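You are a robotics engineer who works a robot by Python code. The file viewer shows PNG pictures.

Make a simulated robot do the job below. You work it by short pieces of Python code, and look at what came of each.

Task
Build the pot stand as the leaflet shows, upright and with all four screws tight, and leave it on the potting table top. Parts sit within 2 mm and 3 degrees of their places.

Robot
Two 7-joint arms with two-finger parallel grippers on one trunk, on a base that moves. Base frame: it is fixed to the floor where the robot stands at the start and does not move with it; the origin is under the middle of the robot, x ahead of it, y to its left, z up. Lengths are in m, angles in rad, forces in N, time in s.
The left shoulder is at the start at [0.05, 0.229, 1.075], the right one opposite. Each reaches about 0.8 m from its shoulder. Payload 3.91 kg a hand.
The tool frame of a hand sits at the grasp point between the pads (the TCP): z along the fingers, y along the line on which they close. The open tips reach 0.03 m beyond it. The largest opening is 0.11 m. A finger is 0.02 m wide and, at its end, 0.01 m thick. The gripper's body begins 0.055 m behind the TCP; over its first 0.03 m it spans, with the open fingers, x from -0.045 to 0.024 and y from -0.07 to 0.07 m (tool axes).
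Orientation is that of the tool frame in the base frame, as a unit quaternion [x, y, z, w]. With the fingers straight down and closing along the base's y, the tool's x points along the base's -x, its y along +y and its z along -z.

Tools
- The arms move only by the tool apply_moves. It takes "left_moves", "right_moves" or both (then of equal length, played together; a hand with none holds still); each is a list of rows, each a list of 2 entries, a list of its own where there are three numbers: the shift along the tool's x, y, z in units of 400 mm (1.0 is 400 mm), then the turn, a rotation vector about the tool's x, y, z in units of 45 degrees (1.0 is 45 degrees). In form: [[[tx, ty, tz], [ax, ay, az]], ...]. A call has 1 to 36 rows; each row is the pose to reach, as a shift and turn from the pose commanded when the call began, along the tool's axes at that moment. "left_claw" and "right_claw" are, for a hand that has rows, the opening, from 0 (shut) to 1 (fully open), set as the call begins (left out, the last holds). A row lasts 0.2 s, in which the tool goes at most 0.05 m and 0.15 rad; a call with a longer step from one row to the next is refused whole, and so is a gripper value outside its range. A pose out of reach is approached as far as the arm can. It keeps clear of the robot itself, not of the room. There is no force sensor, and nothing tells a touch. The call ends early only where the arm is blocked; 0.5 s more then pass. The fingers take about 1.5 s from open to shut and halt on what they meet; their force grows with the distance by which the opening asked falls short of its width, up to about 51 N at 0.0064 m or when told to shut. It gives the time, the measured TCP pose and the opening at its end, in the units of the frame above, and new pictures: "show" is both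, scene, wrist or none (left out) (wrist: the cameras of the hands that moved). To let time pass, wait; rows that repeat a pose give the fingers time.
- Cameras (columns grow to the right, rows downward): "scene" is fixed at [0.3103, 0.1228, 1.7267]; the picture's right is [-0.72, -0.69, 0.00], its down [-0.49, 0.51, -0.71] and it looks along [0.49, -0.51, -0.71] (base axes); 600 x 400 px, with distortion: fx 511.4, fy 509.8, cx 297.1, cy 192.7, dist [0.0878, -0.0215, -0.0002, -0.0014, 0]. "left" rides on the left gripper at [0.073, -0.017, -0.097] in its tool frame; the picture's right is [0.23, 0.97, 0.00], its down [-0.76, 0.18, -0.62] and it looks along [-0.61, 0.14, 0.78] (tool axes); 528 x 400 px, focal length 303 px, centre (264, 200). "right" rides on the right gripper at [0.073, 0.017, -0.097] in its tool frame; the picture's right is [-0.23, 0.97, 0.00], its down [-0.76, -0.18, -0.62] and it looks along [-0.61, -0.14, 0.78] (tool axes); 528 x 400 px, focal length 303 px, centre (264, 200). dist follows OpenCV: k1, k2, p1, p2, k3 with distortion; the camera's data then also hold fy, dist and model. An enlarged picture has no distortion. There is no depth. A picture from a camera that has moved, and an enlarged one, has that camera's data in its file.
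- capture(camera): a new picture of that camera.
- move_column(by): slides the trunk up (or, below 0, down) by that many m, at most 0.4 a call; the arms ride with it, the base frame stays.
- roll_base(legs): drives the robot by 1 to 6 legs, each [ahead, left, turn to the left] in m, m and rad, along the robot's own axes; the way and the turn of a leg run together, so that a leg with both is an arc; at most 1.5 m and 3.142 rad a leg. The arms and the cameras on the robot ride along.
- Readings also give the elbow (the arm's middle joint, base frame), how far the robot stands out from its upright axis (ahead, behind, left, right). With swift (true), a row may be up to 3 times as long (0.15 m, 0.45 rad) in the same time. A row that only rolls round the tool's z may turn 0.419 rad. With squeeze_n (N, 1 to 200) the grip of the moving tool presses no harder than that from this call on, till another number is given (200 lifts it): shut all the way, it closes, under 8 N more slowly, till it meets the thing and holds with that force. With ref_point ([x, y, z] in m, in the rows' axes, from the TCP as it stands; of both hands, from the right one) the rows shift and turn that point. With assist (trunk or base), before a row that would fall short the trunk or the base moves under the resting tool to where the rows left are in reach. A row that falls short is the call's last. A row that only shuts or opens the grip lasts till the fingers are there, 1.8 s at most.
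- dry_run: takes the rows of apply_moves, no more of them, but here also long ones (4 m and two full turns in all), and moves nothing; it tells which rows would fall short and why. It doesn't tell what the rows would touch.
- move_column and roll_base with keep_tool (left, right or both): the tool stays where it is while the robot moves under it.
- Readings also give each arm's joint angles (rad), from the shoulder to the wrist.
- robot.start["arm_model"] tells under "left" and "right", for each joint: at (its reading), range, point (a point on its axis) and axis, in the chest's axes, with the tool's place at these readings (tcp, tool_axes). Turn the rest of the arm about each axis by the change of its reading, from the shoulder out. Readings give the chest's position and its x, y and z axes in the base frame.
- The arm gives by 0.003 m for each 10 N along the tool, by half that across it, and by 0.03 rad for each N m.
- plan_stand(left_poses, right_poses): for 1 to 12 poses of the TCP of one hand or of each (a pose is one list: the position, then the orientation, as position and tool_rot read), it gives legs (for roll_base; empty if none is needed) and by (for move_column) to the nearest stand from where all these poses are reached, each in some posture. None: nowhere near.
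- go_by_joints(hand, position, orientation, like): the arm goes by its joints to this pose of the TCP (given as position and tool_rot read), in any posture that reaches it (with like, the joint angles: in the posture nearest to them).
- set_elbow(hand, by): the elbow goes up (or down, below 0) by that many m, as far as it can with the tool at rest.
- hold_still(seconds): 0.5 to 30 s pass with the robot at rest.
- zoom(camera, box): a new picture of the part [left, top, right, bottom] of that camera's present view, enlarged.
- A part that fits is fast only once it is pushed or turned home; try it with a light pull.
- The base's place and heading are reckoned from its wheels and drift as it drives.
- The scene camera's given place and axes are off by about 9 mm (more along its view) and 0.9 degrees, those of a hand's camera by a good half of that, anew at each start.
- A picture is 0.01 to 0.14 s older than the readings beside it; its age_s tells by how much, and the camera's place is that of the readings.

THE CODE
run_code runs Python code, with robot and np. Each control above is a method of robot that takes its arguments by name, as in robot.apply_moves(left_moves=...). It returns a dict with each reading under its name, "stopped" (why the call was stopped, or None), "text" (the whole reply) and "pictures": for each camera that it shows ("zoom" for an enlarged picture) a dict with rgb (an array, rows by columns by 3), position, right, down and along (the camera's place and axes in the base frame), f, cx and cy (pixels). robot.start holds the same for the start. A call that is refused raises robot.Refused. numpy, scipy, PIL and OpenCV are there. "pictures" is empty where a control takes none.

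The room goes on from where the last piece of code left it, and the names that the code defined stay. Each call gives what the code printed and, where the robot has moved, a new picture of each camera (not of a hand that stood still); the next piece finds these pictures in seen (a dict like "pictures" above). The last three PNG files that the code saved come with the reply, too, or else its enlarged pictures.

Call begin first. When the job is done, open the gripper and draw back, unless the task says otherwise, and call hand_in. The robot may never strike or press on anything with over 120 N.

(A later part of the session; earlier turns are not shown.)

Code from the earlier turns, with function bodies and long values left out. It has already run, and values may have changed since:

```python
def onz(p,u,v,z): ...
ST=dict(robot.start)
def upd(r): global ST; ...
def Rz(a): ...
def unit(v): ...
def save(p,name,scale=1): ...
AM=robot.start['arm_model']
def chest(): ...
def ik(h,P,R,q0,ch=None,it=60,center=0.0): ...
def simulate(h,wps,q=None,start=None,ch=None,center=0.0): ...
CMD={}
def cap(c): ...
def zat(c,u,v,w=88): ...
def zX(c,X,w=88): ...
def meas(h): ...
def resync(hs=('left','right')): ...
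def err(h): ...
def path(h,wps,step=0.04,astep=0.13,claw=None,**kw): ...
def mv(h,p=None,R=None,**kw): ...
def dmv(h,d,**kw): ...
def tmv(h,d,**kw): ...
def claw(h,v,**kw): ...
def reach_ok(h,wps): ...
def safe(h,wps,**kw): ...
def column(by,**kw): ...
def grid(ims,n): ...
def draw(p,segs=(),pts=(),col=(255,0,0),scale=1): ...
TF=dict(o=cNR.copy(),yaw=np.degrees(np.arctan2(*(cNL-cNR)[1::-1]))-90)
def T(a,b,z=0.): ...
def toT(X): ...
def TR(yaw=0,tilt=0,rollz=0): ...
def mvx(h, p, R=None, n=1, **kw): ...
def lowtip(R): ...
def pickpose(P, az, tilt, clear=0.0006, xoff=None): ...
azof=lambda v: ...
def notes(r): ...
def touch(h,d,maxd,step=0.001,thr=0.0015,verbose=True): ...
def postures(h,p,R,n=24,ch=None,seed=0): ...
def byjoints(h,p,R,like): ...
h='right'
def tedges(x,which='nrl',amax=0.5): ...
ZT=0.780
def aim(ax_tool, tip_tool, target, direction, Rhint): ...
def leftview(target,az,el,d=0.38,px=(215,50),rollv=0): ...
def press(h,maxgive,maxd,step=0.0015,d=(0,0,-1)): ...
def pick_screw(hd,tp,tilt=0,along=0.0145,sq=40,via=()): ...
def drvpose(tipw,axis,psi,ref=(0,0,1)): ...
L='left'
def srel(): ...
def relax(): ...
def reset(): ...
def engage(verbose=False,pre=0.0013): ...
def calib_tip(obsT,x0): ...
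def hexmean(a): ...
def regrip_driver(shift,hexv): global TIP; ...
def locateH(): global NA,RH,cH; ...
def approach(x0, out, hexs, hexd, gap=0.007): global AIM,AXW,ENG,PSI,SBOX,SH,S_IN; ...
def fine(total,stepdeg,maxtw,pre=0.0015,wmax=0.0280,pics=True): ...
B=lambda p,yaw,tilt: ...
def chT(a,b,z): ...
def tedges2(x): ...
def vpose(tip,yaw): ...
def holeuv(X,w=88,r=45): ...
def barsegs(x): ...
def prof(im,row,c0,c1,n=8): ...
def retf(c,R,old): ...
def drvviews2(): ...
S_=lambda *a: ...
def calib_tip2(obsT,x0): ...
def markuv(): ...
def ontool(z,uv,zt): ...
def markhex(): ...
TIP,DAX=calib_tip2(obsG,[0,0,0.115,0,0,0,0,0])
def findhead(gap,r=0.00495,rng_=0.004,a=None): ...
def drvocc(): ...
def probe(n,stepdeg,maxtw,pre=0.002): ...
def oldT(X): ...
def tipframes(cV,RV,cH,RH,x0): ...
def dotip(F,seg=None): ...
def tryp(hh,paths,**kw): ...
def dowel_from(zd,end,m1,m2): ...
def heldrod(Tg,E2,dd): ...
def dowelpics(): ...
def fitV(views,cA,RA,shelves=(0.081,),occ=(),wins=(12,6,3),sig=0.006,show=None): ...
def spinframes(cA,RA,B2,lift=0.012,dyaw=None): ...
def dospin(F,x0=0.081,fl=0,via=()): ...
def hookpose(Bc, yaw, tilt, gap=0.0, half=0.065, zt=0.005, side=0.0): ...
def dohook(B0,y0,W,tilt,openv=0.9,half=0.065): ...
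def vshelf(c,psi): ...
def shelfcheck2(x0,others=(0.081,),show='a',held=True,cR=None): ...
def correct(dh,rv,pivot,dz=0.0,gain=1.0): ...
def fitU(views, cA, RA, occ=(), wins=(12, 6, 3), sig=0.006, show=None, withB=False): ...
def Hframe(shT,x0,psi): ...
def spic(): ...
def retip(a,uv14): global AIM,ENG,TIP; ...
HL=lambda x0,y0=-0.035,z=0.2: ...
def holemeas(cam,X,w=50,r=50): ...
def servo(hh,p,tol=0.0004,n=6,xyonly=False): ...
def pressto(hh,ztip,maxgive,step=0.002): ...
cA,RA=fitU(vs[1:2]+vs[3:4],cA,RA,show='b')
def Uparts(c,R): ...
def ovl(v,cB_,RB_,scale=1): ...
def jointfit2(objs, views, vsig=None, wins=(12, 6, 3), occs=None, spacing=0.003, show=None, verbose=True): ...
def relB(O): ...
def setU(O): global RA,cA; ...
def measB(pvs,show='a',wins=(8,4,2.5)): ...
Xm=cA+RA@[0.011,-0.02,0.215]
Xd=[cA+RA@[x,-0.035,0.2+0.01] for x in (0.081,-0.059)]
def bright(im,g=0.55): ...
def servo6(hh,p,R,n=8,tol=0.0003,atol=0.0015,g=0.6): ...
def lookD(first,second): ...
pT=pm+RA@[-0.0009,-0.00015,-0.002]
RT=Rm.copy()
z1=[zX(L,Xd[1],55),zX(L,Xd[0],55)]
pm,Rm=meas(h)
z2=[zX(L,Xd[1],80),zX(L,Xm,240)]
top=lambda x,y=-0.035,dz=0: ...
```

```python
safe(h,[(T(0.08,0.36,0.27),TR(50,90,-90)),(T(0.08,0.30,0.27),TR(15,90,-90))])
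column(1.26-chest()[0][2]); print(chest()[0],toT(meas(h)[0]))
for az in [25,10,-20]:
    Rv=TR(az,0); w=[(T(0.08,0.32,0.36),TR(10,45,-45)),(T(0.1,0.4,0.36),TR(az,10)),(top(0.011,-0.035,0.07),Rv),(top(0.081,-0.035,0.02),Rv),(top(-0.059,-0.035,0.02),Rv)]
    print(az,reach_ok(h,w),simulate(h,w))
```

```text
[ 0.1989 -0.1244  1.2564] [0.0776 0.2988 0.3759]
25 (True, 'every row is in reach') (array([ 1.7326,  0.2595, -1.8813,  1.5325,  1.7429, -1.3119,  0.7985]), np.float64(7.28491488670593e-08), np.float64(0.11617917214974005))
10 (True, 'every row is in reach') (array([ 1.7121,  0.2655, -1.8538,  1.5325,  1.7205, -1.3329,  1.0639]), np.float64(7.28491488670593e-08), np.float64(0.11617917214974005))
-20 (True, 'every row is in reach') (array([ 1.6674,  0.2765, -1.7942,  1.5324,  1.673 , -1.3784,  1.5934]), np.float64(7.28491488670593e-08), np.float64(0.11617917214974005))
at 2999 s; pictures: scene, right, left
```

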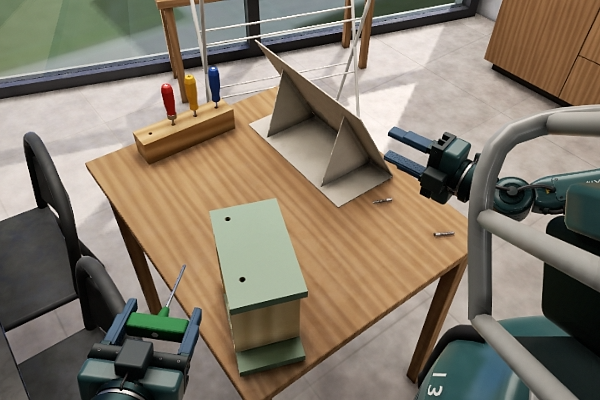

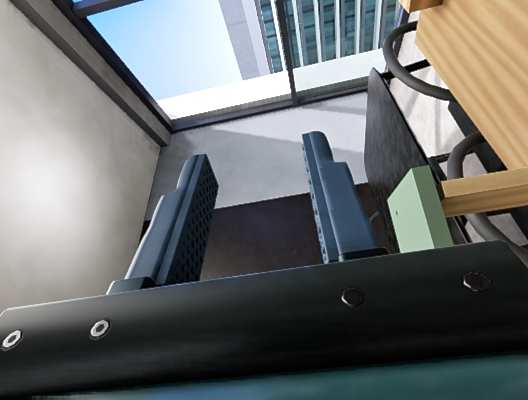

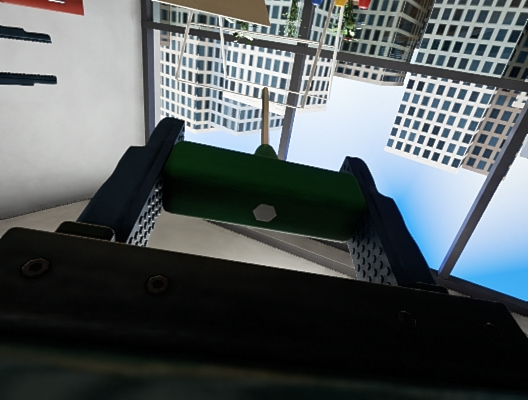

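```python
Rv=TR(10,0)
safe(h,[(T(0.08,0.32,0.36),TR(10,45,-45)),(T(0.1,0.4,0.36),TR(10,10)),(top(0.011,-0.035,0.08),Rv)],claw=0.0)
Xm=cA+RA@[0.011,0.0,0.202]
pv3=leftview(Xm,-70,0,0.38,(170,60),0); print(reach_ok(L,[pv3])); safe(L,[pv3])
ZTOP=cA[2]+0.218
def pressat(x,y,left,maxgive):
    mvx(h,top(x,y,0.045),Rv); e0=err(h)[0][2]
    dmv(h,[0,0,-0.006]); pressto(h,ZTOP+left,maxgive); zt=meas(h)[0][2]-0.03-ZTOP
    mv(h,top(x,y,0.05),Rv,step=0.01); return zt
print(pressat(0.081,-0.033,0.0035,0.019))
print(pressat(-0.059,-0.033,0.002,0.019))
save(grid([bright(zX(L,Xm,220)['rgb']),zX('scene',Xm,200)['rgb']],2),'b')
```

```text
(True, 'every row is in reach')
left,give [(5.6, -1.4), (4.3, -0.7), (2.6, -0.4), (2.2, 1.2), (1.9, 2.9), (1.7, 3.8), (1.5, 4.5), (0.5, 4.5), (0.8, 5.9), (0.7, 6.7), (0.7, 7.7), (0.2, 8.2), (-0.3, 8.7)]
0.0031693977183646638
left,give [(8.3, -1.7), (5.8, -2.2), (4.8, -1.3), (3.5, -0.6), (3.1, 1.1), (1.9, 1.8), (1.7, 2.7), (1.4, 3.4), (1.4, 4.4), (1.1, 5.1), (1.1, 6.1), (0.5, 6.5), (0.5, 7.4), (0.5, 8.4), (0.5, 9.4), (0.4, 10.3), (0.3, 11.3), (-0.6, 11.3)]
0.0013670676330850284
at 3043 s; pictures: scene, right, left, b.png
```

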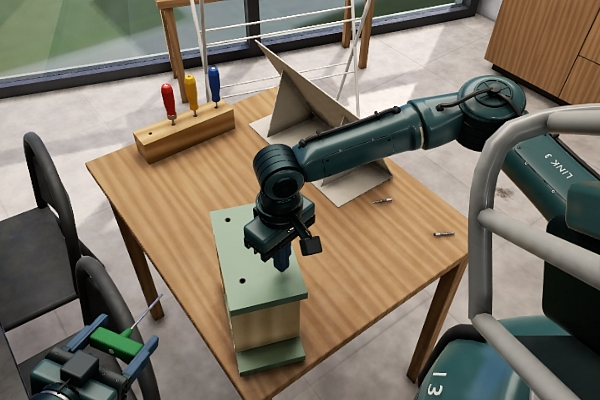

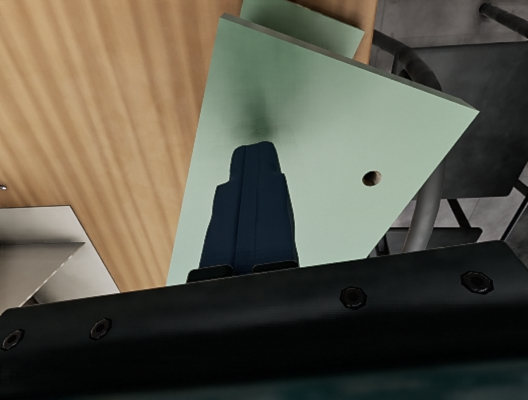

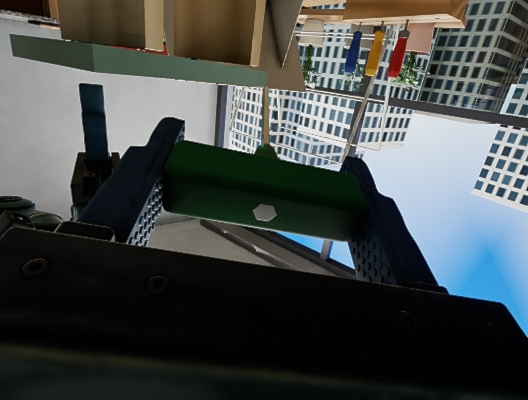

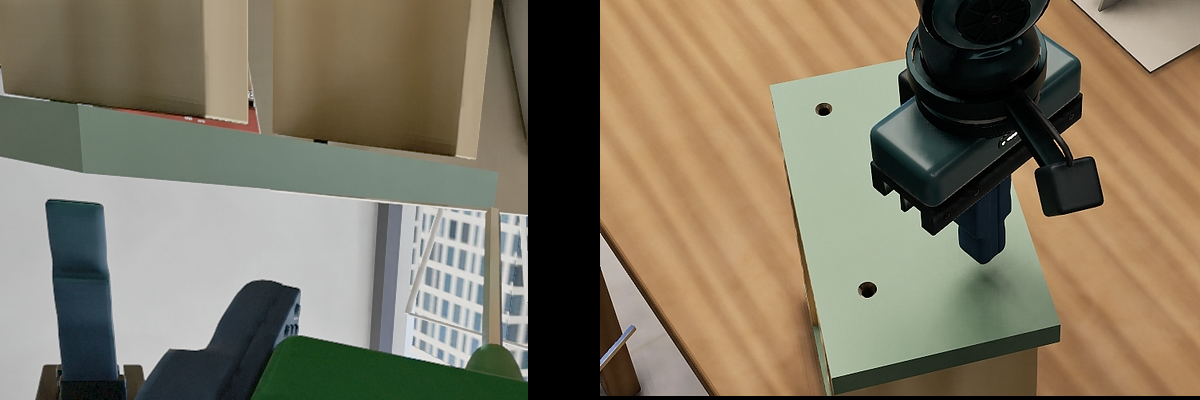

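```python
print(pressat(0.081,-0.015,-0.0025,0.021))
print(pressat(-0.059,-0.015,-0.0025,0.021))
save(grid([bright(zX(L,Xm,220)['rgb']),bright(zX(L,cA+RA@[-0.059,0,0.2],130)['rgb']),bright(zX(L,cA+RA@[0.081,0,0.2],100)['rgb'])],3),'b')
```

```text
left,give [(11.1, -1.7), (9.0, -1.7), (7.5, -1.3), (5.9, -0.9), (5.8, 1.0), (4.4, 1.6), (4.3, 3.5), (4.3, 5.5), (4.2, 7.4), (3.2, 8.5), (2.9, 10.1), (2.9, 12.2), (2.9, 14.1), (2.5, 15.7), (2.5, 17.7), (1.2, 18.4), (1.1, 19.3), (0.8, 20.0), (0.9, 21.1)]
-0.001636640408113843
left,give [(11.5, -2.8), (10.5, -1.8), (8.5, -1.8), (6.3, -2.0), (5.2, -1.1), (3.6, -0.6), (3.5, 1.2), (3.5, 3.2), (2.6, 4.3), (2.4, 6.2), (2.1, 7.8), (1.9, 9.6), (2.1, 10.8), (2.1, 12.8), (1.9, 14.6), (1.9, 15.6), (1.3, 16.1), (1.4, 17.2), (1.5, 18.2), (1.5, 19.2), (1.3, 20.0), (1.2, 20.9), (1.1, 21.8)]
-0.0013943199572066245
at 3092 s; pictures: scene, right, b.png
```

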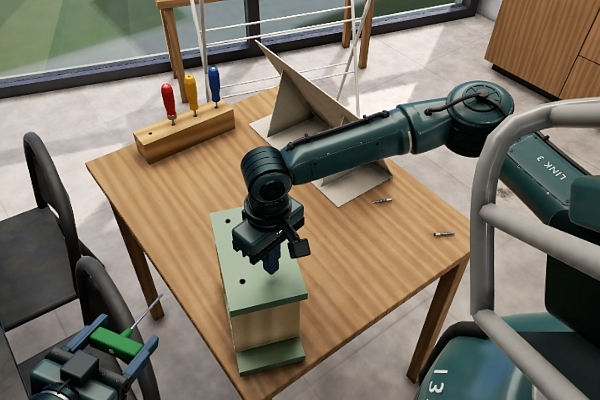

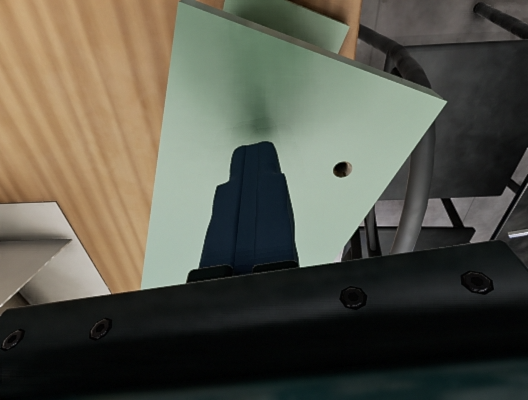

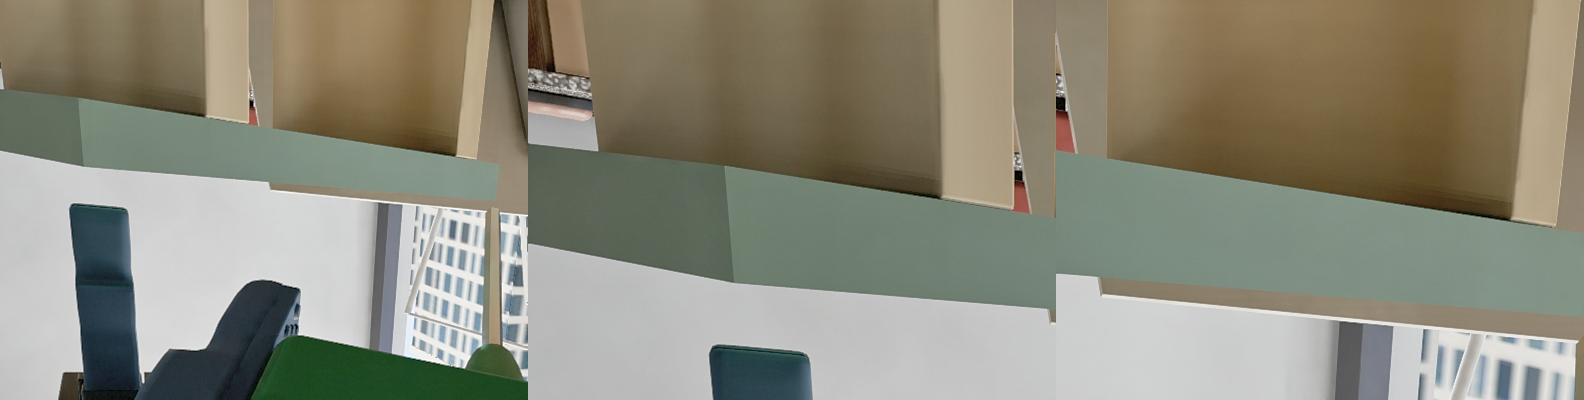

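```python
safe(h,[(top(-0.02,-0.06,0.10),Rv)])
```

```text
at 3093 s; pictures: scene, right
```

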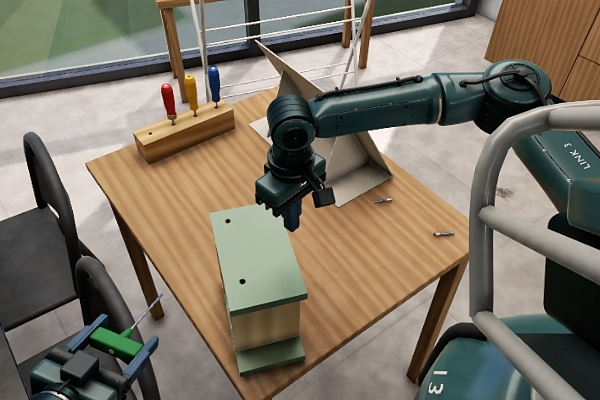

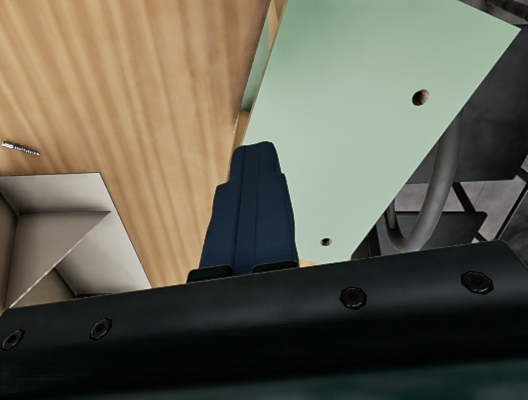

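```python
safe(L,[(CMD[L][0]-CMD[L][1][:,2]*0.03+[0,0,0.08],CMD[L][1]),(T(0.0,0.92,0.45),TR(-30,35))])
safe(h,[(T(0.12,0.36,0.33),TR(5,0))],claw=0.6)
column(1.15-chest()[0][2])
vs=[]
for p_,R_ in [(T(0.10,0.14,0.12),TR(-5,8)),(T(0.17,0.19,0.12),TR(-25,25))]:
    safe(h,[(p_,R_)]); vs.append(cap('right'))
x0=[TF['o'][0],TF['o'][1],np.radians(TF['yaw'])]
save(np.hstack([draw(v,tedges(x0,'nr'),scale=1.6) for v in vs]),'a')
```

```text
at 3106 s; pictures: scene, right, left, a.png
```

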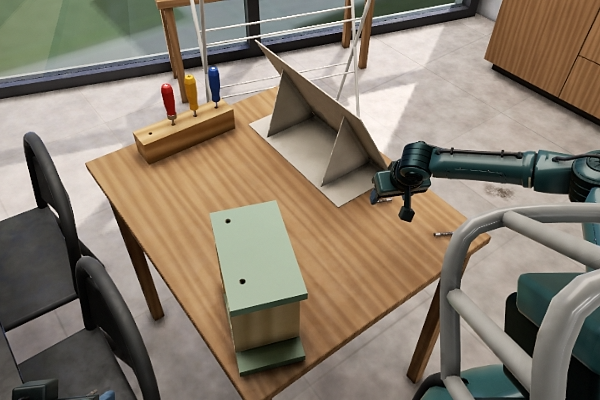

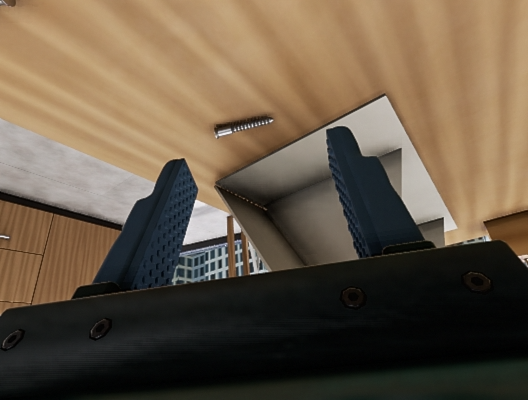

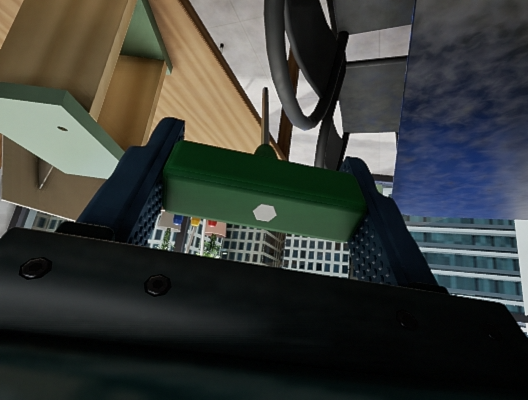

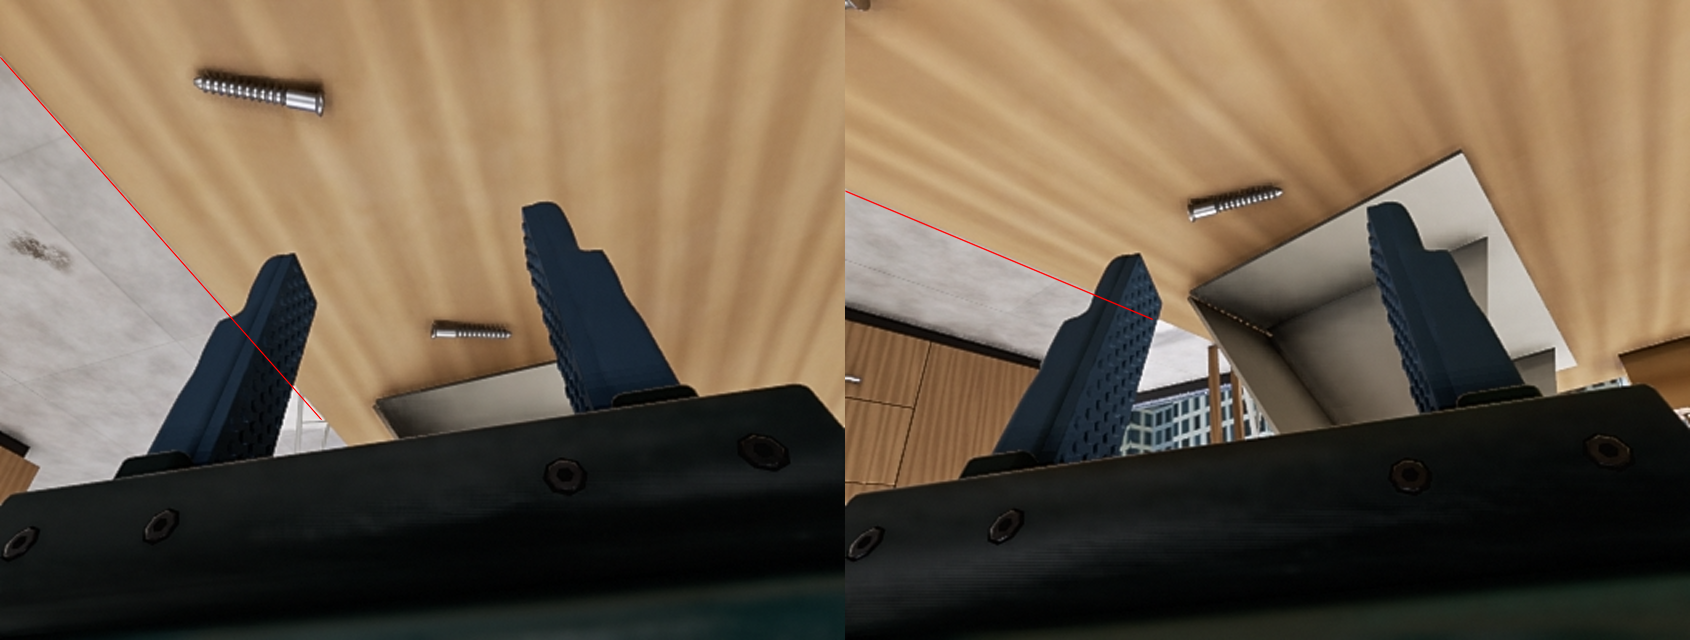

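```python
f=lambda v,u,w,z: onz(v,(u+.5)/1.6-.5,(w+.5)/1.6-.5,ZT+z)
S3=(f(vs[0],323,103,0.005),f(vs[0],194,82,0.003)); S4=(f(vs[1],346,211,0.005),f(vs[1],438,191,0.003)); S4b=(f(vs[0],434,329,0.005),f(vs[0],511,335,0.003))
for s in (S3,S4,S4b): print(toT(s[0]),toT(s[1]),np.linalg.norm(s[1]-s[0]),azof(s[1]-s[0])-TF['yaw'])
print('leaflet',toT(f(vs[1],345,298,0.002)),toT(f(vs[1],618,152,0.002)))
HOLE=lambda x: cA+RA@[x,0.035,0.218]
def scpose(x,az,tilt,up):  # tool pose with screw tip 'up' above B's top
    t=np.radians(tilt); ax=np.array([-np.cos(t),0,np.sin(t)]); tip=np.array([0.004,0,0.022])+ax*0.0355
    R=TR(az,90-tilt,180); return HOLE(x)+[0,0,up]-R@tip,R
for nm,s in (('S3',S3),('S4',S4)):
    u=unit(s[1]-s[0]); p,R=pickpose(s[0]+u*0.0145,azof(u),30,xoff=0.004)
    print(nm,[(m,np.round(q,2).tolist()) for m,q,el in postures(h,p,R,n=16)][:4])
c,C=chest()
for x in (0.081,-0.059):
  for az in (70,40,10):
    p,R=scpose(x,az,30,0.0); print(x,az,[(m,np.round(q,2).tolist()) for m,q,el in postures(h,p,R,n=16,ch=(c+[0,0,0.05],C))][:3])
print(AM[h]['range'],ST['right_joint angles'])
```

```text
[0.0833 0.1098 0.005 ] [0.0605 0.065  0.003 ] 0.050255815426707 -117.02294281584797
[0.2283 0.1121 0.005 ] [0.251  0.1561 0.003 ] 0.04954068944720595 62.64060502188474
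[0.2271 0.1128 0.005 ] [0.2508 0.1561 0.003 ] 0.04945952468805223 61.26520589911498
leaflet [0.2958 0.0441 0.002 ] [0.2902 0.2381 0.002 ]
S3 [(0.35, [1.11, 0.89, -1.42, 1.18, -2.13, 1.65, -0.75]), (0.28, [0.7, 0.01, 0.57, 1.18, 2.26, 1.72, -1.73]), (0.2, [1.62, -0.09, 2.37, 1.18, 0.44, 0.78, -1.52]), (0.14, [1.31, -0.26, 1.76, 1.18, -1.96, -1.05, 1.31])]
S4 []
0.081 70 [(0.89, [1.24, 0.49, -1.17, 1.27, -1.3, 0.82, -0.73]), (0.72, [0.99, 0.31, -0.67, 1.27, -1.71, 1.11, -0.71]), (0.4, [0.85, -0.0, -0.15, 1.27, -2.16, 1.45, -0.84])]
0.081 40 [(0.52, [1.38, 0.56, -1.48, 1.63, 0.85, -0.63, -2.48]), (0.52, [1.07, 0.47, -1.04, 1.63, -2.35, 0.85, 0.37]), (0.49, [1.81, 0.48, -2.07, 1.63, 0.66, -0.35, -1.86])]
0.081 10 [(0.76, [1.3, 0.36, -1.4, 1.67, 0.35, -1.23, -1.89]), (0.52, [0.83, 0.12, -0.79, 1.67, 0.03, -1.33, -2.44]), (0.24, [1.65, 0.34, -1.84, 1.67, -2.62, 1.08, 1.58])]
-0.059 70 [(0.65, [0.71, 0.32, -0.63, 1.86, -2.04, 1.19, -0.3]), (0.33, [1.95, 0.51, -2.23, 1.86, 0.34, 0.02, -1.7]), (0.32, [1.97, 0.5, -2.25, 1.86, -2.34, -0.03, 0.99])]
-0.059 40 [(0.43, [0.81, 0.37, -0.95, 2.08, 0.43, -1.21, -2.56]), (0.43, [1.56, 0.54, -1.74, 2.08, 0.46, -0.89, -1.82]), (0.37, [1.98, 0.37, -2.19, 2.08, 0.31, -0.72, -1.27])]
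-0.059 10 [(0.37, [1.97, 0.08, -2.1, 2.01, -2.49, 1.31, 2.11]), (0.36, [0.62, -0.02, -0.92, 2.01, -0.25, -1.64, -2.4]), (0.34, [1.17, 0.23, -1.39, 2.01, 0.19, -1.66, -1.79])]
[[-1.15192, 2.96706], [-0.40143, 2.56563], [-2.56563, 2.56563], [0.03491, 2.51327], [-2.86234, 2.86234], [-2.00713, 2.00713], [-3.00197, 3.00197]] [1.576, 1.018, -1.848, 1.527, 1.183, -1.072, 1.11]
at 3106 s; pictures: none, as the robot has not moved
```

```python
m4=(S4[0]+S4[1])/2; u4=unit(S4[1]-S4[0]); az4=azof(u4)-TF['yaw']
R=TR(az4-90,25)
def cornerpose(P,R,clear=0.0006,xo=0.0065):
    z=ZT+clear+lowtip(R); zt=(P[2]-z-R[2,0]*xo)/R[2,2]; return np.array(P)-R@np.array([xo,0,zt]),zt
p,zt=cornerpose(m4,R); print(zt,toT(p))
R2=TR(-60,25); p2,_=cornerpose(T(0.15,0.24,0.004),R2)
print(reach_ok(h,[(p+[0,0,0.04],R),(p,R),(p2,R2)]),simulate(h,[(p+[0,0,0.04],R),(p,R),(p2,R2)]))
for c_ in [(-0.045,0.07,-0.055),(-0.045,-0.07,-0.055),(-0.045,0.07,-0.085),(-0.045,-0.07,-0.085)]: print(toT(p+R@c_))
```

```text
0.027880591879070098 [0.2344 0.1368 0.032 ]
(True, 'every row is in reach') (array([ 1.4249,  0.7551, -1.9163,  1.4333,  1.0656, -1.24  ,  1.9415]), np.float64(1.5626987088339156e-07), np.float64(0.6454643326331637))
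[0.2822 0.1909 0.1009]
[0.2178 0.0666 0.1009]
[0.2709 0.1967 0.1281]
[0.2066 0.0724 0.1281]
at 3106 s; pictures: scene
```

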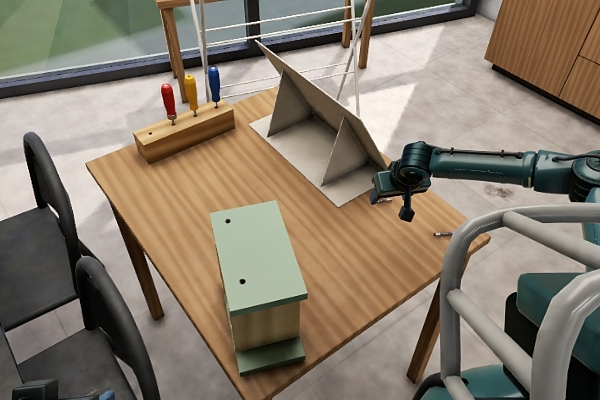

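```python
R=TR(az4-90,18); p,zt=cornerpose(m4,R,xo=0.004); print(zt)
safe(h,[(p+[0,0,0.04],R)],claw=0.6); mvx(h,p+[0,0,0.012],R,step=0.02); dmv(h,[0,0,-0.009],step=0.01)
e,ok=touch(h,[0,0,-1],0.009,thr=0.0013); pm,Rm=meas(h); print('tip z',round(pm[2]-lowtip(Rm),4),'xy err',(pm-p)[:2]*1000,ok)
dmv(h,[0,0,e+0.0003])
z=zat(h,255,150,220); save(z,'a',1.5)
```

```text
0.028374546614987322
touch [-1.2, -0.7, -1.6, -1.3, -0.3, 0.6, 1.8] at [ 0.7683 -0.6464  0.8112]
tip z 0.7795 xy err [ 0.4444 -0.3193] True
at 3118 s; pictures: scene, right, a.png
```

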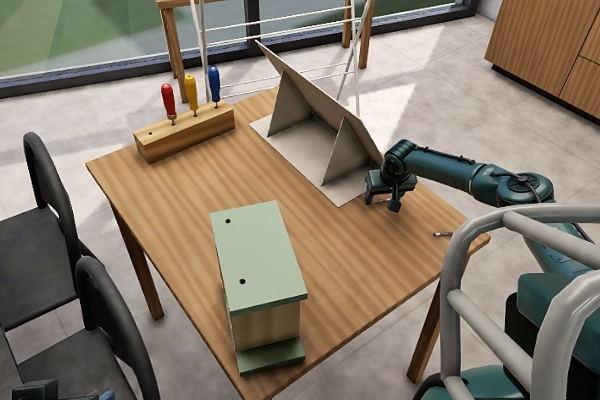

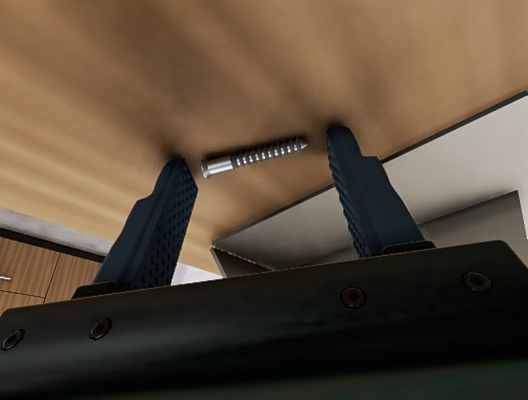

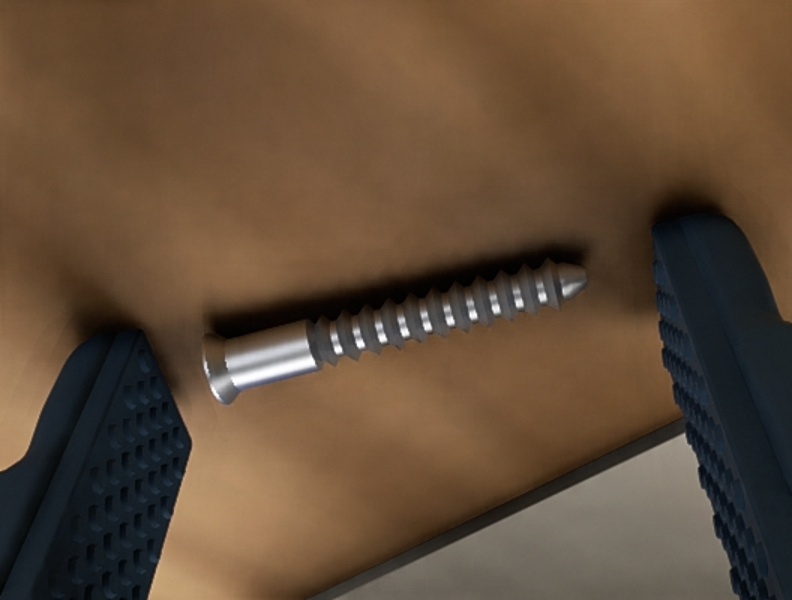

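```python
fw=Rz(TF['yaw']+az4-90)@[1,0,0]; dmv(h,fw*0.002)
w=claw(h,0,squeeze_n=10); print(w)
if 0.044<w<0.052:
    off=CMD[h][0]-p
    R2=TR(-55,18); p2,_=cornerpose(T(0.13,0.25,0.004),R2,xo=0.004)
    dmv(h,[0,0,0.003]); path(h,[(p2+off+[0,0,0.003],R2)],step=0.012,astep=0.05); print(ST['right_grip_width'])
    e,ok=touch(h,[0,0,-1],0.009,thr=0.0012); dmv(h,[0,0,e]); claw(h,0.6); dmv(h,[0,0,0.06],step=0.015)
v=cap(h); save(v,'a',1.6)
```

```text
0.0495
0.0495
touch [0.2, -0.7, 0.6, 1.4] at [ 0.6791 -0.5165  0.8119]
at 3134 s; pictures: scene, right, a.png
```

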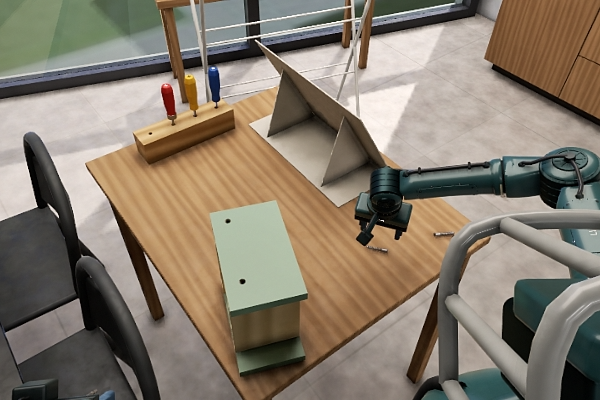

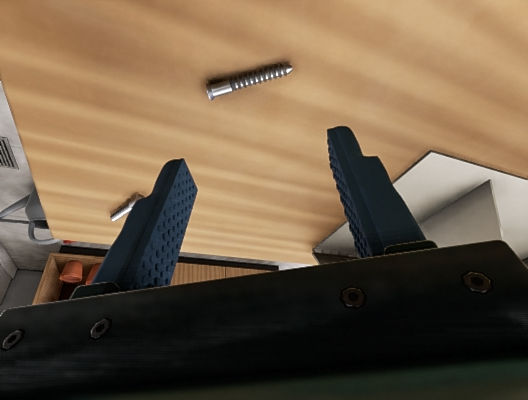

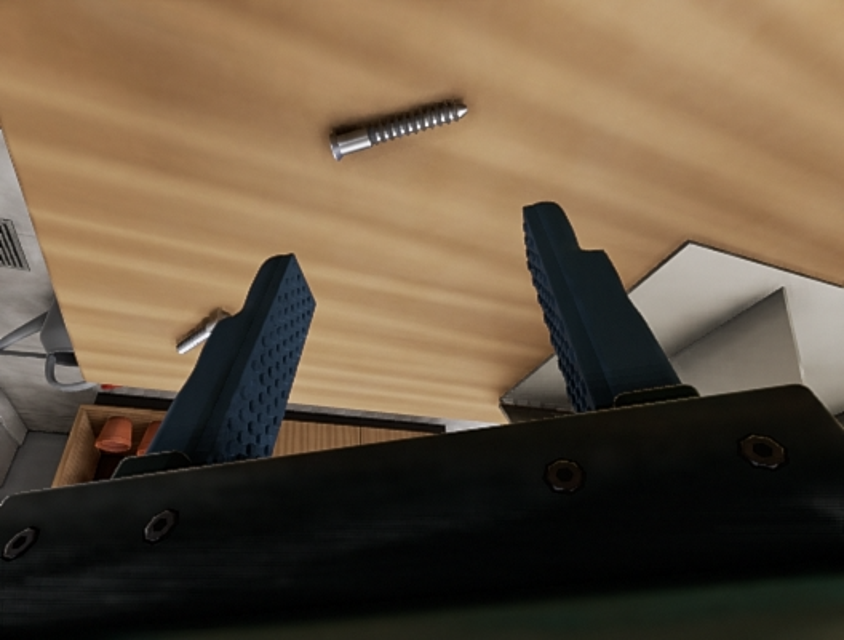

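```python
S4=(f(v,332,148,0.005),f(v,467,108,0.003)); print(toT(S4[0]),toT(S4[1]),np.linalg.norm(S4[1]-S4[0]),azof(S4[1]-S4[0])-TF['yaw'])
for tilt in (15,20,25,30):
    t=np.radians(tilt); ax=np.array([-np.cos(t),0,np.sin(t)])
    u=unit(S4[1]-S4[0]); p,R=pickpose(S4[0]+u*0.012,azof(u),tilt,xoff=0.004); P=R.T@(S4[0]+u*0.012-p); tip=P+ax*0.038
    print(tilt,np.round(P,4),'body below tip by',round((np.array([-0.045,0,-0.055])-tip)@ax,4),'finger',round((np.array([-0.01,0,0.03])-tip)@ax,4))
```

```text
[0.1108 0.2349 0.005 ] [0.1513 0.2653 0.003 ] 0.05066677851371077 36.911937244609504
15 [0.004  0.     0.0275] body below tip by -0.012 finger -0.0238
20 [0.004 0.    0.028] body below tip by -0.0203 finger -0.0242
25 [ 0.004  -0.      0.0285] body below tip by -0.0289 finger -0.0247
30 [0.004  0.     0.0289] body below tip by -0.0375 finger -0.0253
at 3134 s; pictures: none, as the robot has not moved
```

```python
ax_,hh_=pick_screw(S4[0],S4[1],tilt=20,along=0.013,sq=40,via=[(T(0.11,0.24,0.11),TR(-10,18))])
print(ax_,hh_); shd=hh_; stip=hh_+ax_*0.05
z=zat(h,255,150,160); pm,Rm=meas(h); save(draw(z,[(pm+Rm@shd,pm+Rm@stip)],scale=1.5),'a')
```

```text
touch [-0.8, -0.8, -0.3, -0.6, -1.5, -0.9, 0.1, 1.1, 2.4] at [ 0.6639 -0.5276  0.8112]
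tip z 0.7796 xy err [0.2839 1.0747]
width 0.0053 0.0053
[-0.9247  0.      0.3806] [0.0162 0.     0.0219]
at 3154 s; pictures: scene, right, a.png
```

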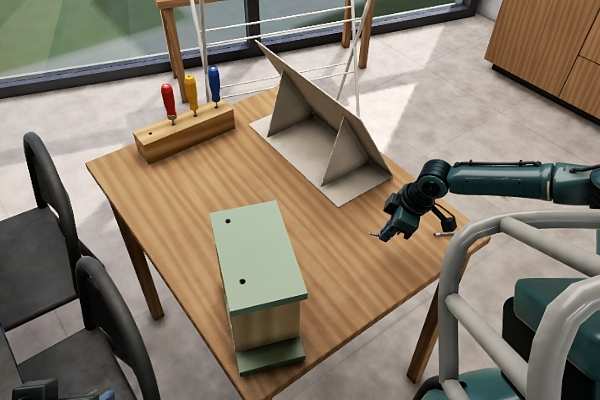

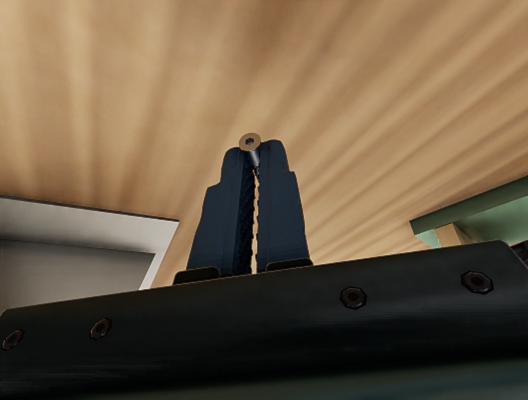

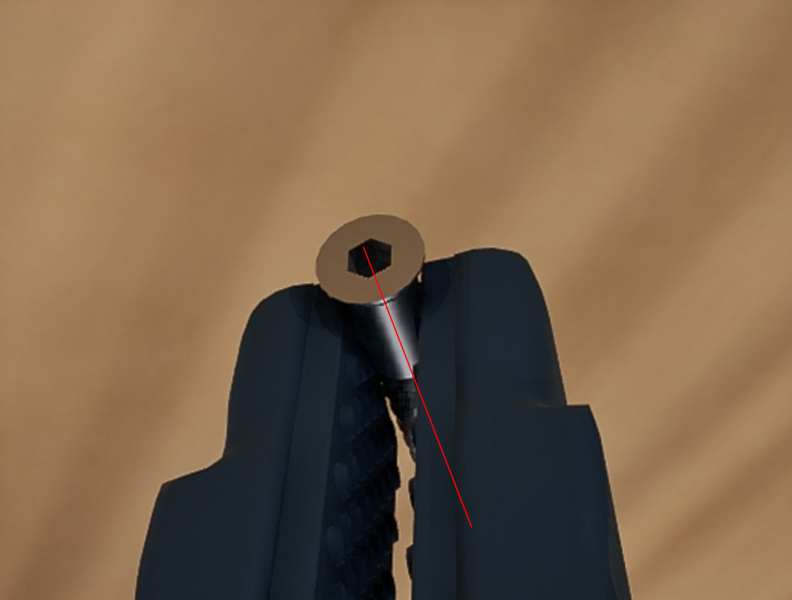

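```python
safe(h,[(T(0.11,0.26,0.2),TR(0,10))]); column(1.24-chest()[0][2])
DN=np.array([0,0,-1.])
for azi in (70,50,30):
    pi_,Ri=aim(ax_,stip,HOLE(0.081)+[0,0,0.02],DN,TR(azi,68,180))
    w=[(T(0.11,0.28,0.28),TR(-60,0)),(T(0.11,0.32,0.29),TR(azi-180,0)),(T(0.14,0.42,0.31),TR(azi-180,-40)),(pi_+[0,0,0.02],Ri),(pi_,Ri)]
    print(azi,reach_ok(h,w),simulate(h,w))
    pj,Rj=aim(ax_,stip,HOLE(-0.059)+[0,0,0.02],DN,TR(azi,68,180)); w[-2:]=[(pj+[0,0,0.02],Rj),(pj,Rj)]; print('   ',reach_ok(h,w),simulate(h,w))
```

```text
70 (True, 'every row is in reach') (array([ 1.2959,  0.5664, -1.3992,  1.2894,  2.2567, -0.6001,  2.1148]), np.float64(7.565263840600777e-08), np.float64(0.35815867984328165))
    (True, 'every row is in reach') (array([ 1.4591,  0.7056, -1.7194,  1.8827,  1.4925, -0.208 ,  3.002 ]), np.float64(0.025622632650115995), np.float64(0.0))
50 (True, 'every row is in reach') (array([ 1.9093,  0.4333, -2.3725,  1.5885,  2.11  ,  0.2388,  2.9911]), np.float64(0.045900887224632064), np.float64(0.0))
    (True, 'every row is in reach') (array([ 0.3598,  0.079 , -0.4668,  2.0752,  0.5375, -1.179 ,  2.972 ]), np.float64(0.14751319419997774), np.float64(0.0))
30 (False, 'right hand would fall short: row 2, 3, 4, 5 (row 2: joint 3, 7 at its end (1 is at the shoulder); short by 0.006 m and 0.157 rad; another posture of the arm reaches the last pose; with assist the robot looks for a place from which the rows are in reach)') (array([ 2.1113,  0.1247, -2.5656,  1.7471,  2.8623,  0.6369,  2.6834]), np.float64(0.2200803392121999), np.float64(0.0))
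    (False, 'right hand would fall short: row 2, 3, 4, 5 (row 2: joint 3, 7 at its end (1 is at the shoulder); short by 0.006 m and 0.157 rad; another posture of the arm reaches the last pose; with assist the robot looks for a place from which the rows are in reach)') (array([ 2.376 , -0.2555, -2.5656,  2.1957,  2.8623,  1.0391,  2.9617]), np.float64(0.2200803392121999), np.float64(0.0))
at 3158 s; pictures: scene, right, left
```

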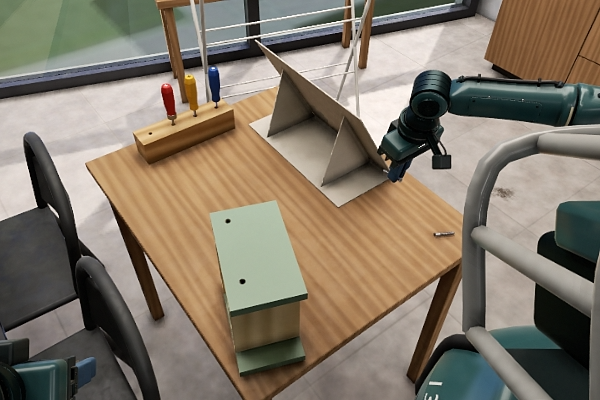

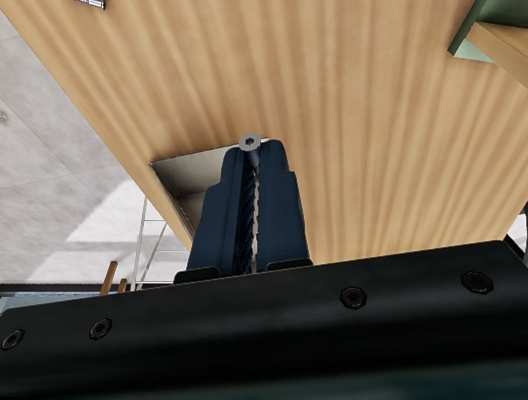

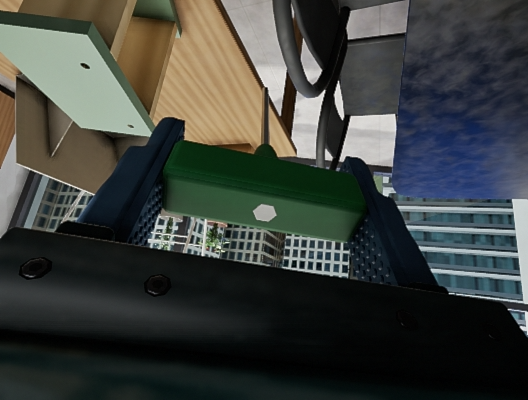

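```python
azi=70; X0=0.081
pi_,Ri=aim(ax_,stip,HOLE(X0)+[0,0,0.015],DN,TR(azi,68,180))
safe(h,[(T(0.11,0.28,0.28),TR(-60,0)),(T(0.11,0.32,0.29),TR(azi-180,0)),(T(0.14,0.42,0.32),TR(azi-180,-40)),(pi_+[0,0,0.025],Ri)])
mvx(h,pi_,Ri,step=0.01); print(err(h),ST['right_grip_width'],ST['right_joint angles'])
def lv(X,az,el,d=0.33,px=(205,55)): return leftview(X,az,el,d,px)
for az,el in [(-40,20),(-55,20),(-100,20),(-115,25),(-130,30)]:
    pv=lv(HOLE(X0),az,el); print(az,el,reach_ok(L,[pv])[0],np.round(RA.T@(pv[0]+pv[1]@TIP-cA),3),simulate(L,[pv])[1:])
```

```text
(array([-0.2544,  0.4219,  0.8146]), array([ 3.0336, -2.9529, -6.2506])) 0.0053 [1.257, 0.557, -1.354, 1.278, 2.229, -0.614, 2.103]
-40 20 True [0.004 0.105 0.274] (np.float64(3.218801231414995e-08), np.float64(0.21857409983022813))
-55 20 True [0.025 0.123 0.274] (np.float64(1.0461394915255816e-06), np.float64(0.2485303294851049))
-100 20 False [0.103 0.137 0.274] (np.float64(0.23522766853361834), np.float64(0.0))
-115 25 False [0.128 0.122 0.283] (np.float64(0.3997949742568333), np.float64(0.0))
-130 30 False [0.147 0.102 0.29 ] (np.float64(0.3736770434310083), np.float64(0.0))
at 3167 s; pictures: scene, right
```

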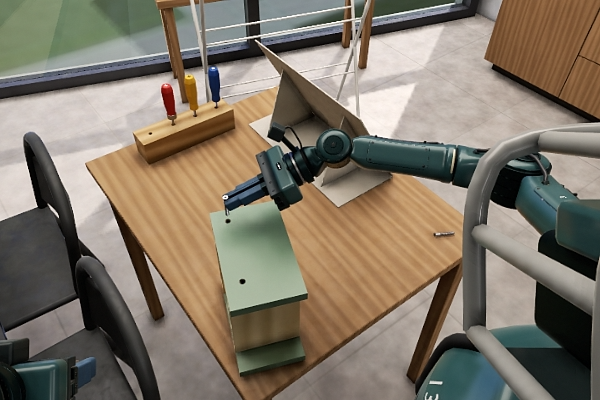

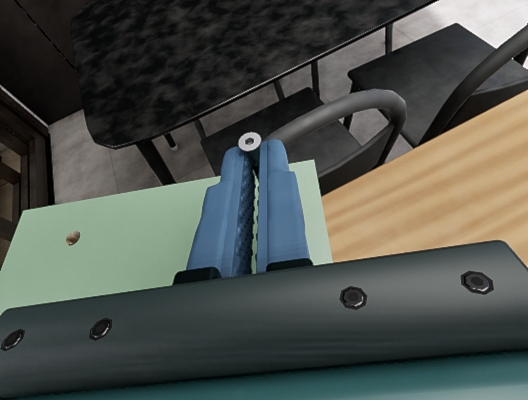

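```python
pa=lv(HOLE(X0),-42,20); pb=lv(HOLE(X0),-85,22); print(reach_ok(L,[pa,pb]))
def scviews(x,poses,w=60,show='a'):
    X=HOLE(x)+[0,0,0.012]; zs=[]
    for pv in poses:
        if pv is not None: safe(L,[pv])
        zs.append(zX(L,X,w))
    zs.append(zX('scene',X,50)); pm,Rm=meas(h)
    save(grid([draw(z,[(pm+Rm@shd,pm+Rm@stip)],[HOLE(x)]) for z in zs],3),show); return zs
zs=scviews(X0,[pb,pa])
```

```text
(False, 'left hand would fall short: row 2 (row 2: joint 1, 2 at its end (1 is at the shoulder); short by 0.005 m and 0.017 rad; another posture of the arm reaches the last pose; with assist the robot looks for a place from which the rows are in reach)')
Traceback (most recent call last):
  File "code305", line 9, in <module>
    zs=scviews(X0,[pb,pa])
  File "code305", line 5, in scviews
    if pv is not None: safe(L,[pv])
                       ~~~~^^^^^^^^
  File "code29", line 62, in safe
    if not ok: raise RuntimeError(t)
               ^^^^^^^^^^^^^^^^^^^^^
RuntimeError: left hand would fall short: row 1 (row 1: joint 1, 5 at its end (1 is at the shoulder); short by 0.032 m and 0.105 rad; another posture of the arm reaches the last pose; with assist the robot looks for a place from which the rows are in reach)
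at 3167 s; pictures: scene
```

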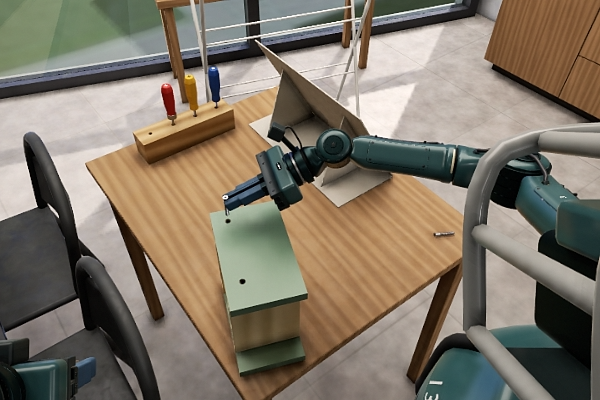

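```python
good=[]
for az in (-100,-90,-80,-70):
    for el in (22,35):
        for px in ((205,55),(110,60),(60,60)):
            pv=lv(HOLE(X0),az,el,0.31,px); q,we,wm=simulate(L,[pa,pv])
            if we<1e-3 and wm>0.05 and reach_ok(L,[pa,pv])[0]: good.append((az,el,px,pv)); print(az,el,px,round(wm,2),np.round(RA.T@(pv[0]+pv[1]@TIP-cA),3))
```

```text
at 3167 s; pictures: none, as the robot has not moved
```

```python
print(ST['left_joint angles'],AM[L]['range'])
print('pa',simulate(L,[pa]),reach_ok(L,[pa]))
for az in (-100,-85,-70):
    for el in (22,35):
        for px in ((205,55),(90,60)):
            pv=lv(HOLE(X0),az,el,0.31,px); print(az,el,px,reach_ok(L,[pv])[0],[(m,np.round(q,1).tolist()) for m,q,e in postures(L,*pv,n=10)][:2])
```

```text
[-0.209, 1.592, 0.651, 2.138, 1.782, -1.323, 0.084] [[-1.15192, 2.96706], [-0.40143, 2.56563], [-2.56563, 2.56563], [0.03491, 2.51327], [-2.86234, 2.86234], [-2.00713, 2.00713], [-3.00197, 3.00197]]
pa (array([-0.9341,  2.2456,  0.832 ,  2.1818,  0.7235, -0.5145,  1.103 ]), np.float64(2.4405911152841413e-08), np.float64(0.21777787780938174)) (True, 'every row is in reach')
-100 22 (205, 55) False []
-100 22 (90, 60) False []
-100 35 (205, 55) False []
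-100 35 (90, 60) False []
-85 22 (205, 55) False [(0.67, [1.3, 0.5, -0.8, 1.0, -1.3, 1.3, 1.9]), (0.58, [1.2, 0.5, -0.6, 1.0, 1.6, -1.4, -1.2])]
-85 22 (90, 60) False [(0.77, [1.2, 0.5, -0.7, 1.1, 1.4, -1.2, -0.9]), (0.52, [1.1, 0.3, -0.2, 1.1, -2.1, 1.5, 2.2])]
-85 35 (205, 55) False [(0.52, [1.4, 0.4, -0.8, 1.0, 1.6, -1.5, -1.1]), (0.38, [1.3, 0.3, -0.5, 1.0, -1.8, 1.6, 2.1])]
-85 35 (90, 60) False [(0.66, [1.4, 0.4, -0.9, 1.1, 1.3, -1.3, -0.8]), (0.46, [1.2, 0.2, -0.4, 1.1, -2.2, 1.5, 2.3])]
-70 22 (205, 55) True [(0.8, [1.0, 0.7, -0.6, 1.5, 1.5, -1.2, -0.7]), (0.47, [0.8, 0.4, -0.2, 1.5, -2.0, 1.5, 2.3])]
-70 22 (90, 60) True [(0.84, [1.0, 0.7, -0.7, 1.6, 1.2, -1.2, -0.4]), (0.47, [0.8, 0.3, -0.1, 1.6, -2.3, 1.5, 2.5])]
-70 35 (205, 55) True [(0.63, [1.3, 0.6, -0.8, 1.4, 1.4, -1.4, -0.6]), (0.38, [1.1, 0.4, -0.5, 1.4, -2.0, 1.6, 2.5])]
-70 35 (90, 60) True [(0.58, [1.2, 0.5, -0.7, 1.4, 1.1, -1.4, -0.3]), (0.36, [1.1, 0.3, -0.4, 1.4, -2.4, 1.6, 2.6])]
at 3167 s; pictures: scene
```

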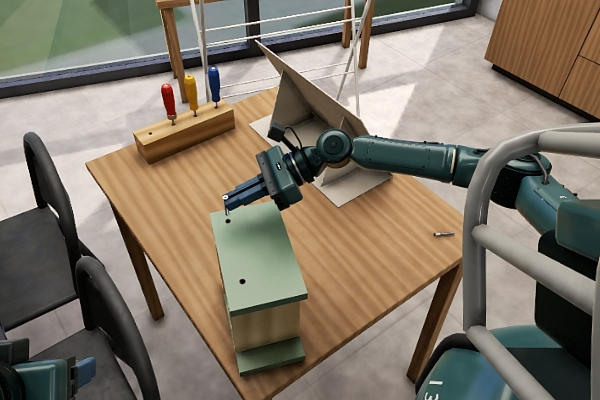

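```python
print('now',[(m,np.round(q,2).tolist(),np.round(toT(e),2).tolist()) for m,q,e in postures(L,*CMD[L],n=20)][:6], toT(ST['left_elbow']))
c,C=chest(); print(toT(c))
for dz in (0,0.04):
  for x in (0.081,-0.059):
    for up in (0.04,0.0):
        p,R=drvpose(HOLE(x)+[0,0,up],DN,0,ref=Rz(TF['yaw'])@[-1,0,0])
        print(dz,x,up,[(m,np.round(q,2).tolist()) for m,q,e in postures(L,p,R,n=14,ch=(c+[0,0,dz],C))][:3])
```

```text
now [(0.38, [-0.61, 1.59, 1.06, 2.13, 1.78, -1.33, 0.09], [-0.33, 1.12, 0.47]), (0.38, [0.02, 1.61, 0.4, 2.13, 1.79, -1.3, 0.08], [-0.34, 1.12, 0.48]), (0.38, [0.59, 1.35, -0.01, 2.13, 1.65, -1.56, 0.12], [-0.3, 1.11, 0.41]), (0.09, [2.68, -0.31, 2.24, 2.13, -1.85, -1.21, -2.0], [-0.21, 0.73, 0.72]), (0.09, [0.15, 2.47, -0.27, 2.13, -0.4, 0.58, 2.52], [-0.37, 1.0, 0.7])] [-0.3322  1.1189  0.4746]
[-0.3983  0.5794  0.4603]
0 0.081 0.04 []
0 0.081 0.0 []
0 -0.059 0.04 [(0.34, [1.87, 0.28, -1.62, 1.36, -1.3, 1.67, -2.07])]
0 -0.059 0.0 [(0.38, [1.78, 0.29, -1.62, 1.4, -1.37, 1.62, -2.04])]
0.04 0.081 0.04 []
0.04 0.081 0.0 []
0.04 -0.059 0.04 [(0.38, [1.78, 0.29, -1.62, 1.4, -1.37, 1.62, -2.04])]
0.04 -0.059 0.0 [(0.42, [1.69, 0.3, -1.62, 1.43, -1.46, 1.59, -2.02])]
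at 3167 s; pictures: none, as the robot has not moved
```

```python
r=upd(robot.set_elbow(hand='left',by=-0.10)); resync((L,)); print(notes(r),ST['left_joint angles'],toT(ST['left_elbow']))
pb=lv(HOLE(X0),-88,24,0.32,(110,60)); pa=lv(HOLE(X0),-45,22,0.33,(205,55))
print(reach_ok(L,[pb,pa]),simulate(L,[pb]),simulate(L,[pb,pa]))
```

```text
['left hand out of reach, approached as far as the arm can: row 1'] [-0.209, 1.592, 0.651, 2.138, 1.782, -1.323, 0.084] [-0.3322  1.1189  0.4746]
(False, 'left hand would fall short: row 1, 2 (row 1: joint 1, 2, 5 at its end (1 is at the shoulder); short by 0.023 m and 0.052 rad; another posture of the arm reaches the last pose; with assist the robot looks for a place from which the rows are in reach)') (array([-1.1519,  2.5656,  0.9261,  0.975 ,  2.8623, -0.832 , -1.4121]), np.float64(0.07113091090280911), np.float64(0.0)) (array([-0.5815,  2.5656,  0.3264,  2.1129,  2.8623,  0.2188, -0.761 ]), np.float64(0.07113091090280911), np.float64(0.0))
at 3168 s; pictures: scene
```

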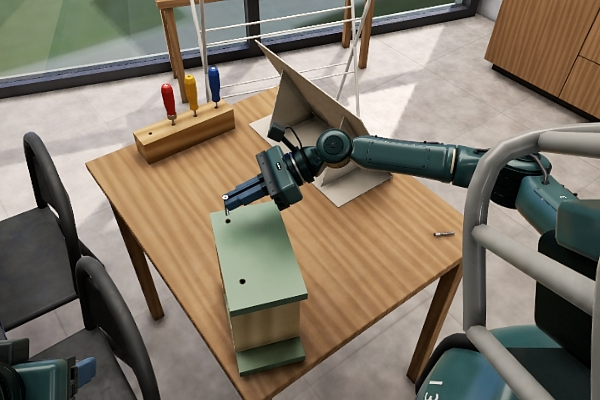

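```python
pP,RP=T(0.05,0.93,0.42),TR(-45,45)
ps_=postures(L,pP,RP,n=20); print([(m,np.round(q,2).tolist(),np.round(toT(e),2).tolist()) for m,q,e in ps_][:6])
like=ik(L,pP,RP,np.array([0.9,0.9,-0.5,1.9,1.5,-1.3,0.0]),it=80,center=0.05)[0]; print(like)
byjoints(L,pP,RP,like); print(ST['left_joint angles'],ST['left_grip_width'])
print(reach_ok(L,[pb,pa]),simulate(L,[pb]),simulate(L,[pb,pa]))
```

```text
[(0.61, [0.64, 1.38, -0.21, 1.91, 1.84, -1.29, -0.35], [-0.3, 1.11, 0.42]), (0.61, [-0.11, 1.72, 0.32, 1.91, 2.12, -1.0, -0.49], [-0.33, 1.11, 0.51]), (0.31, [-0.39, 1.65, 0.64, 1.91, -1.09, 1.06, 2.69], [-0.32, 1.12, 0.49]), (0.29, [2.54, -0.1, 2.27, 1.91, -1.78, -1.38, -2.23], [-0.16, 0.8, 0.71]), (0.29, [2.2, 1.52, -1.92, 1.91, -1.14, 1.1, 2.71], [-0.32, 1.12, 0.48]), (0.27, [1.44, 1.51, -1.12, 1.91, -1.17, 1.14, 2.73], [-0.32, 1.12, 0.46])]
[ 0.6408  1.3855 -0.2184  1.9076  1.8437 -1.2867 -0.3539]
[]
[0.602, 1.381, -0.176, 1.915, 1.84, -1.29, -0.358] 0.075
(True, 'every row is in reach') (array([ 1.2408,  0.4364, -0.646 ,  0.9499,  1.4539, -1.3422, -1.0413]), np.float64(5.872121480894725e-08), np.float64(0.6034918795409345)) (array([ 0.853 ,  0.7802, -0.638 ,  2.1116,  0.9466, -1.2309,  0.1501]), np.float64(5.872121480894725e-08), np.float64(0.40168429720510224))
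at 3171 s; pictures: scene, left
```

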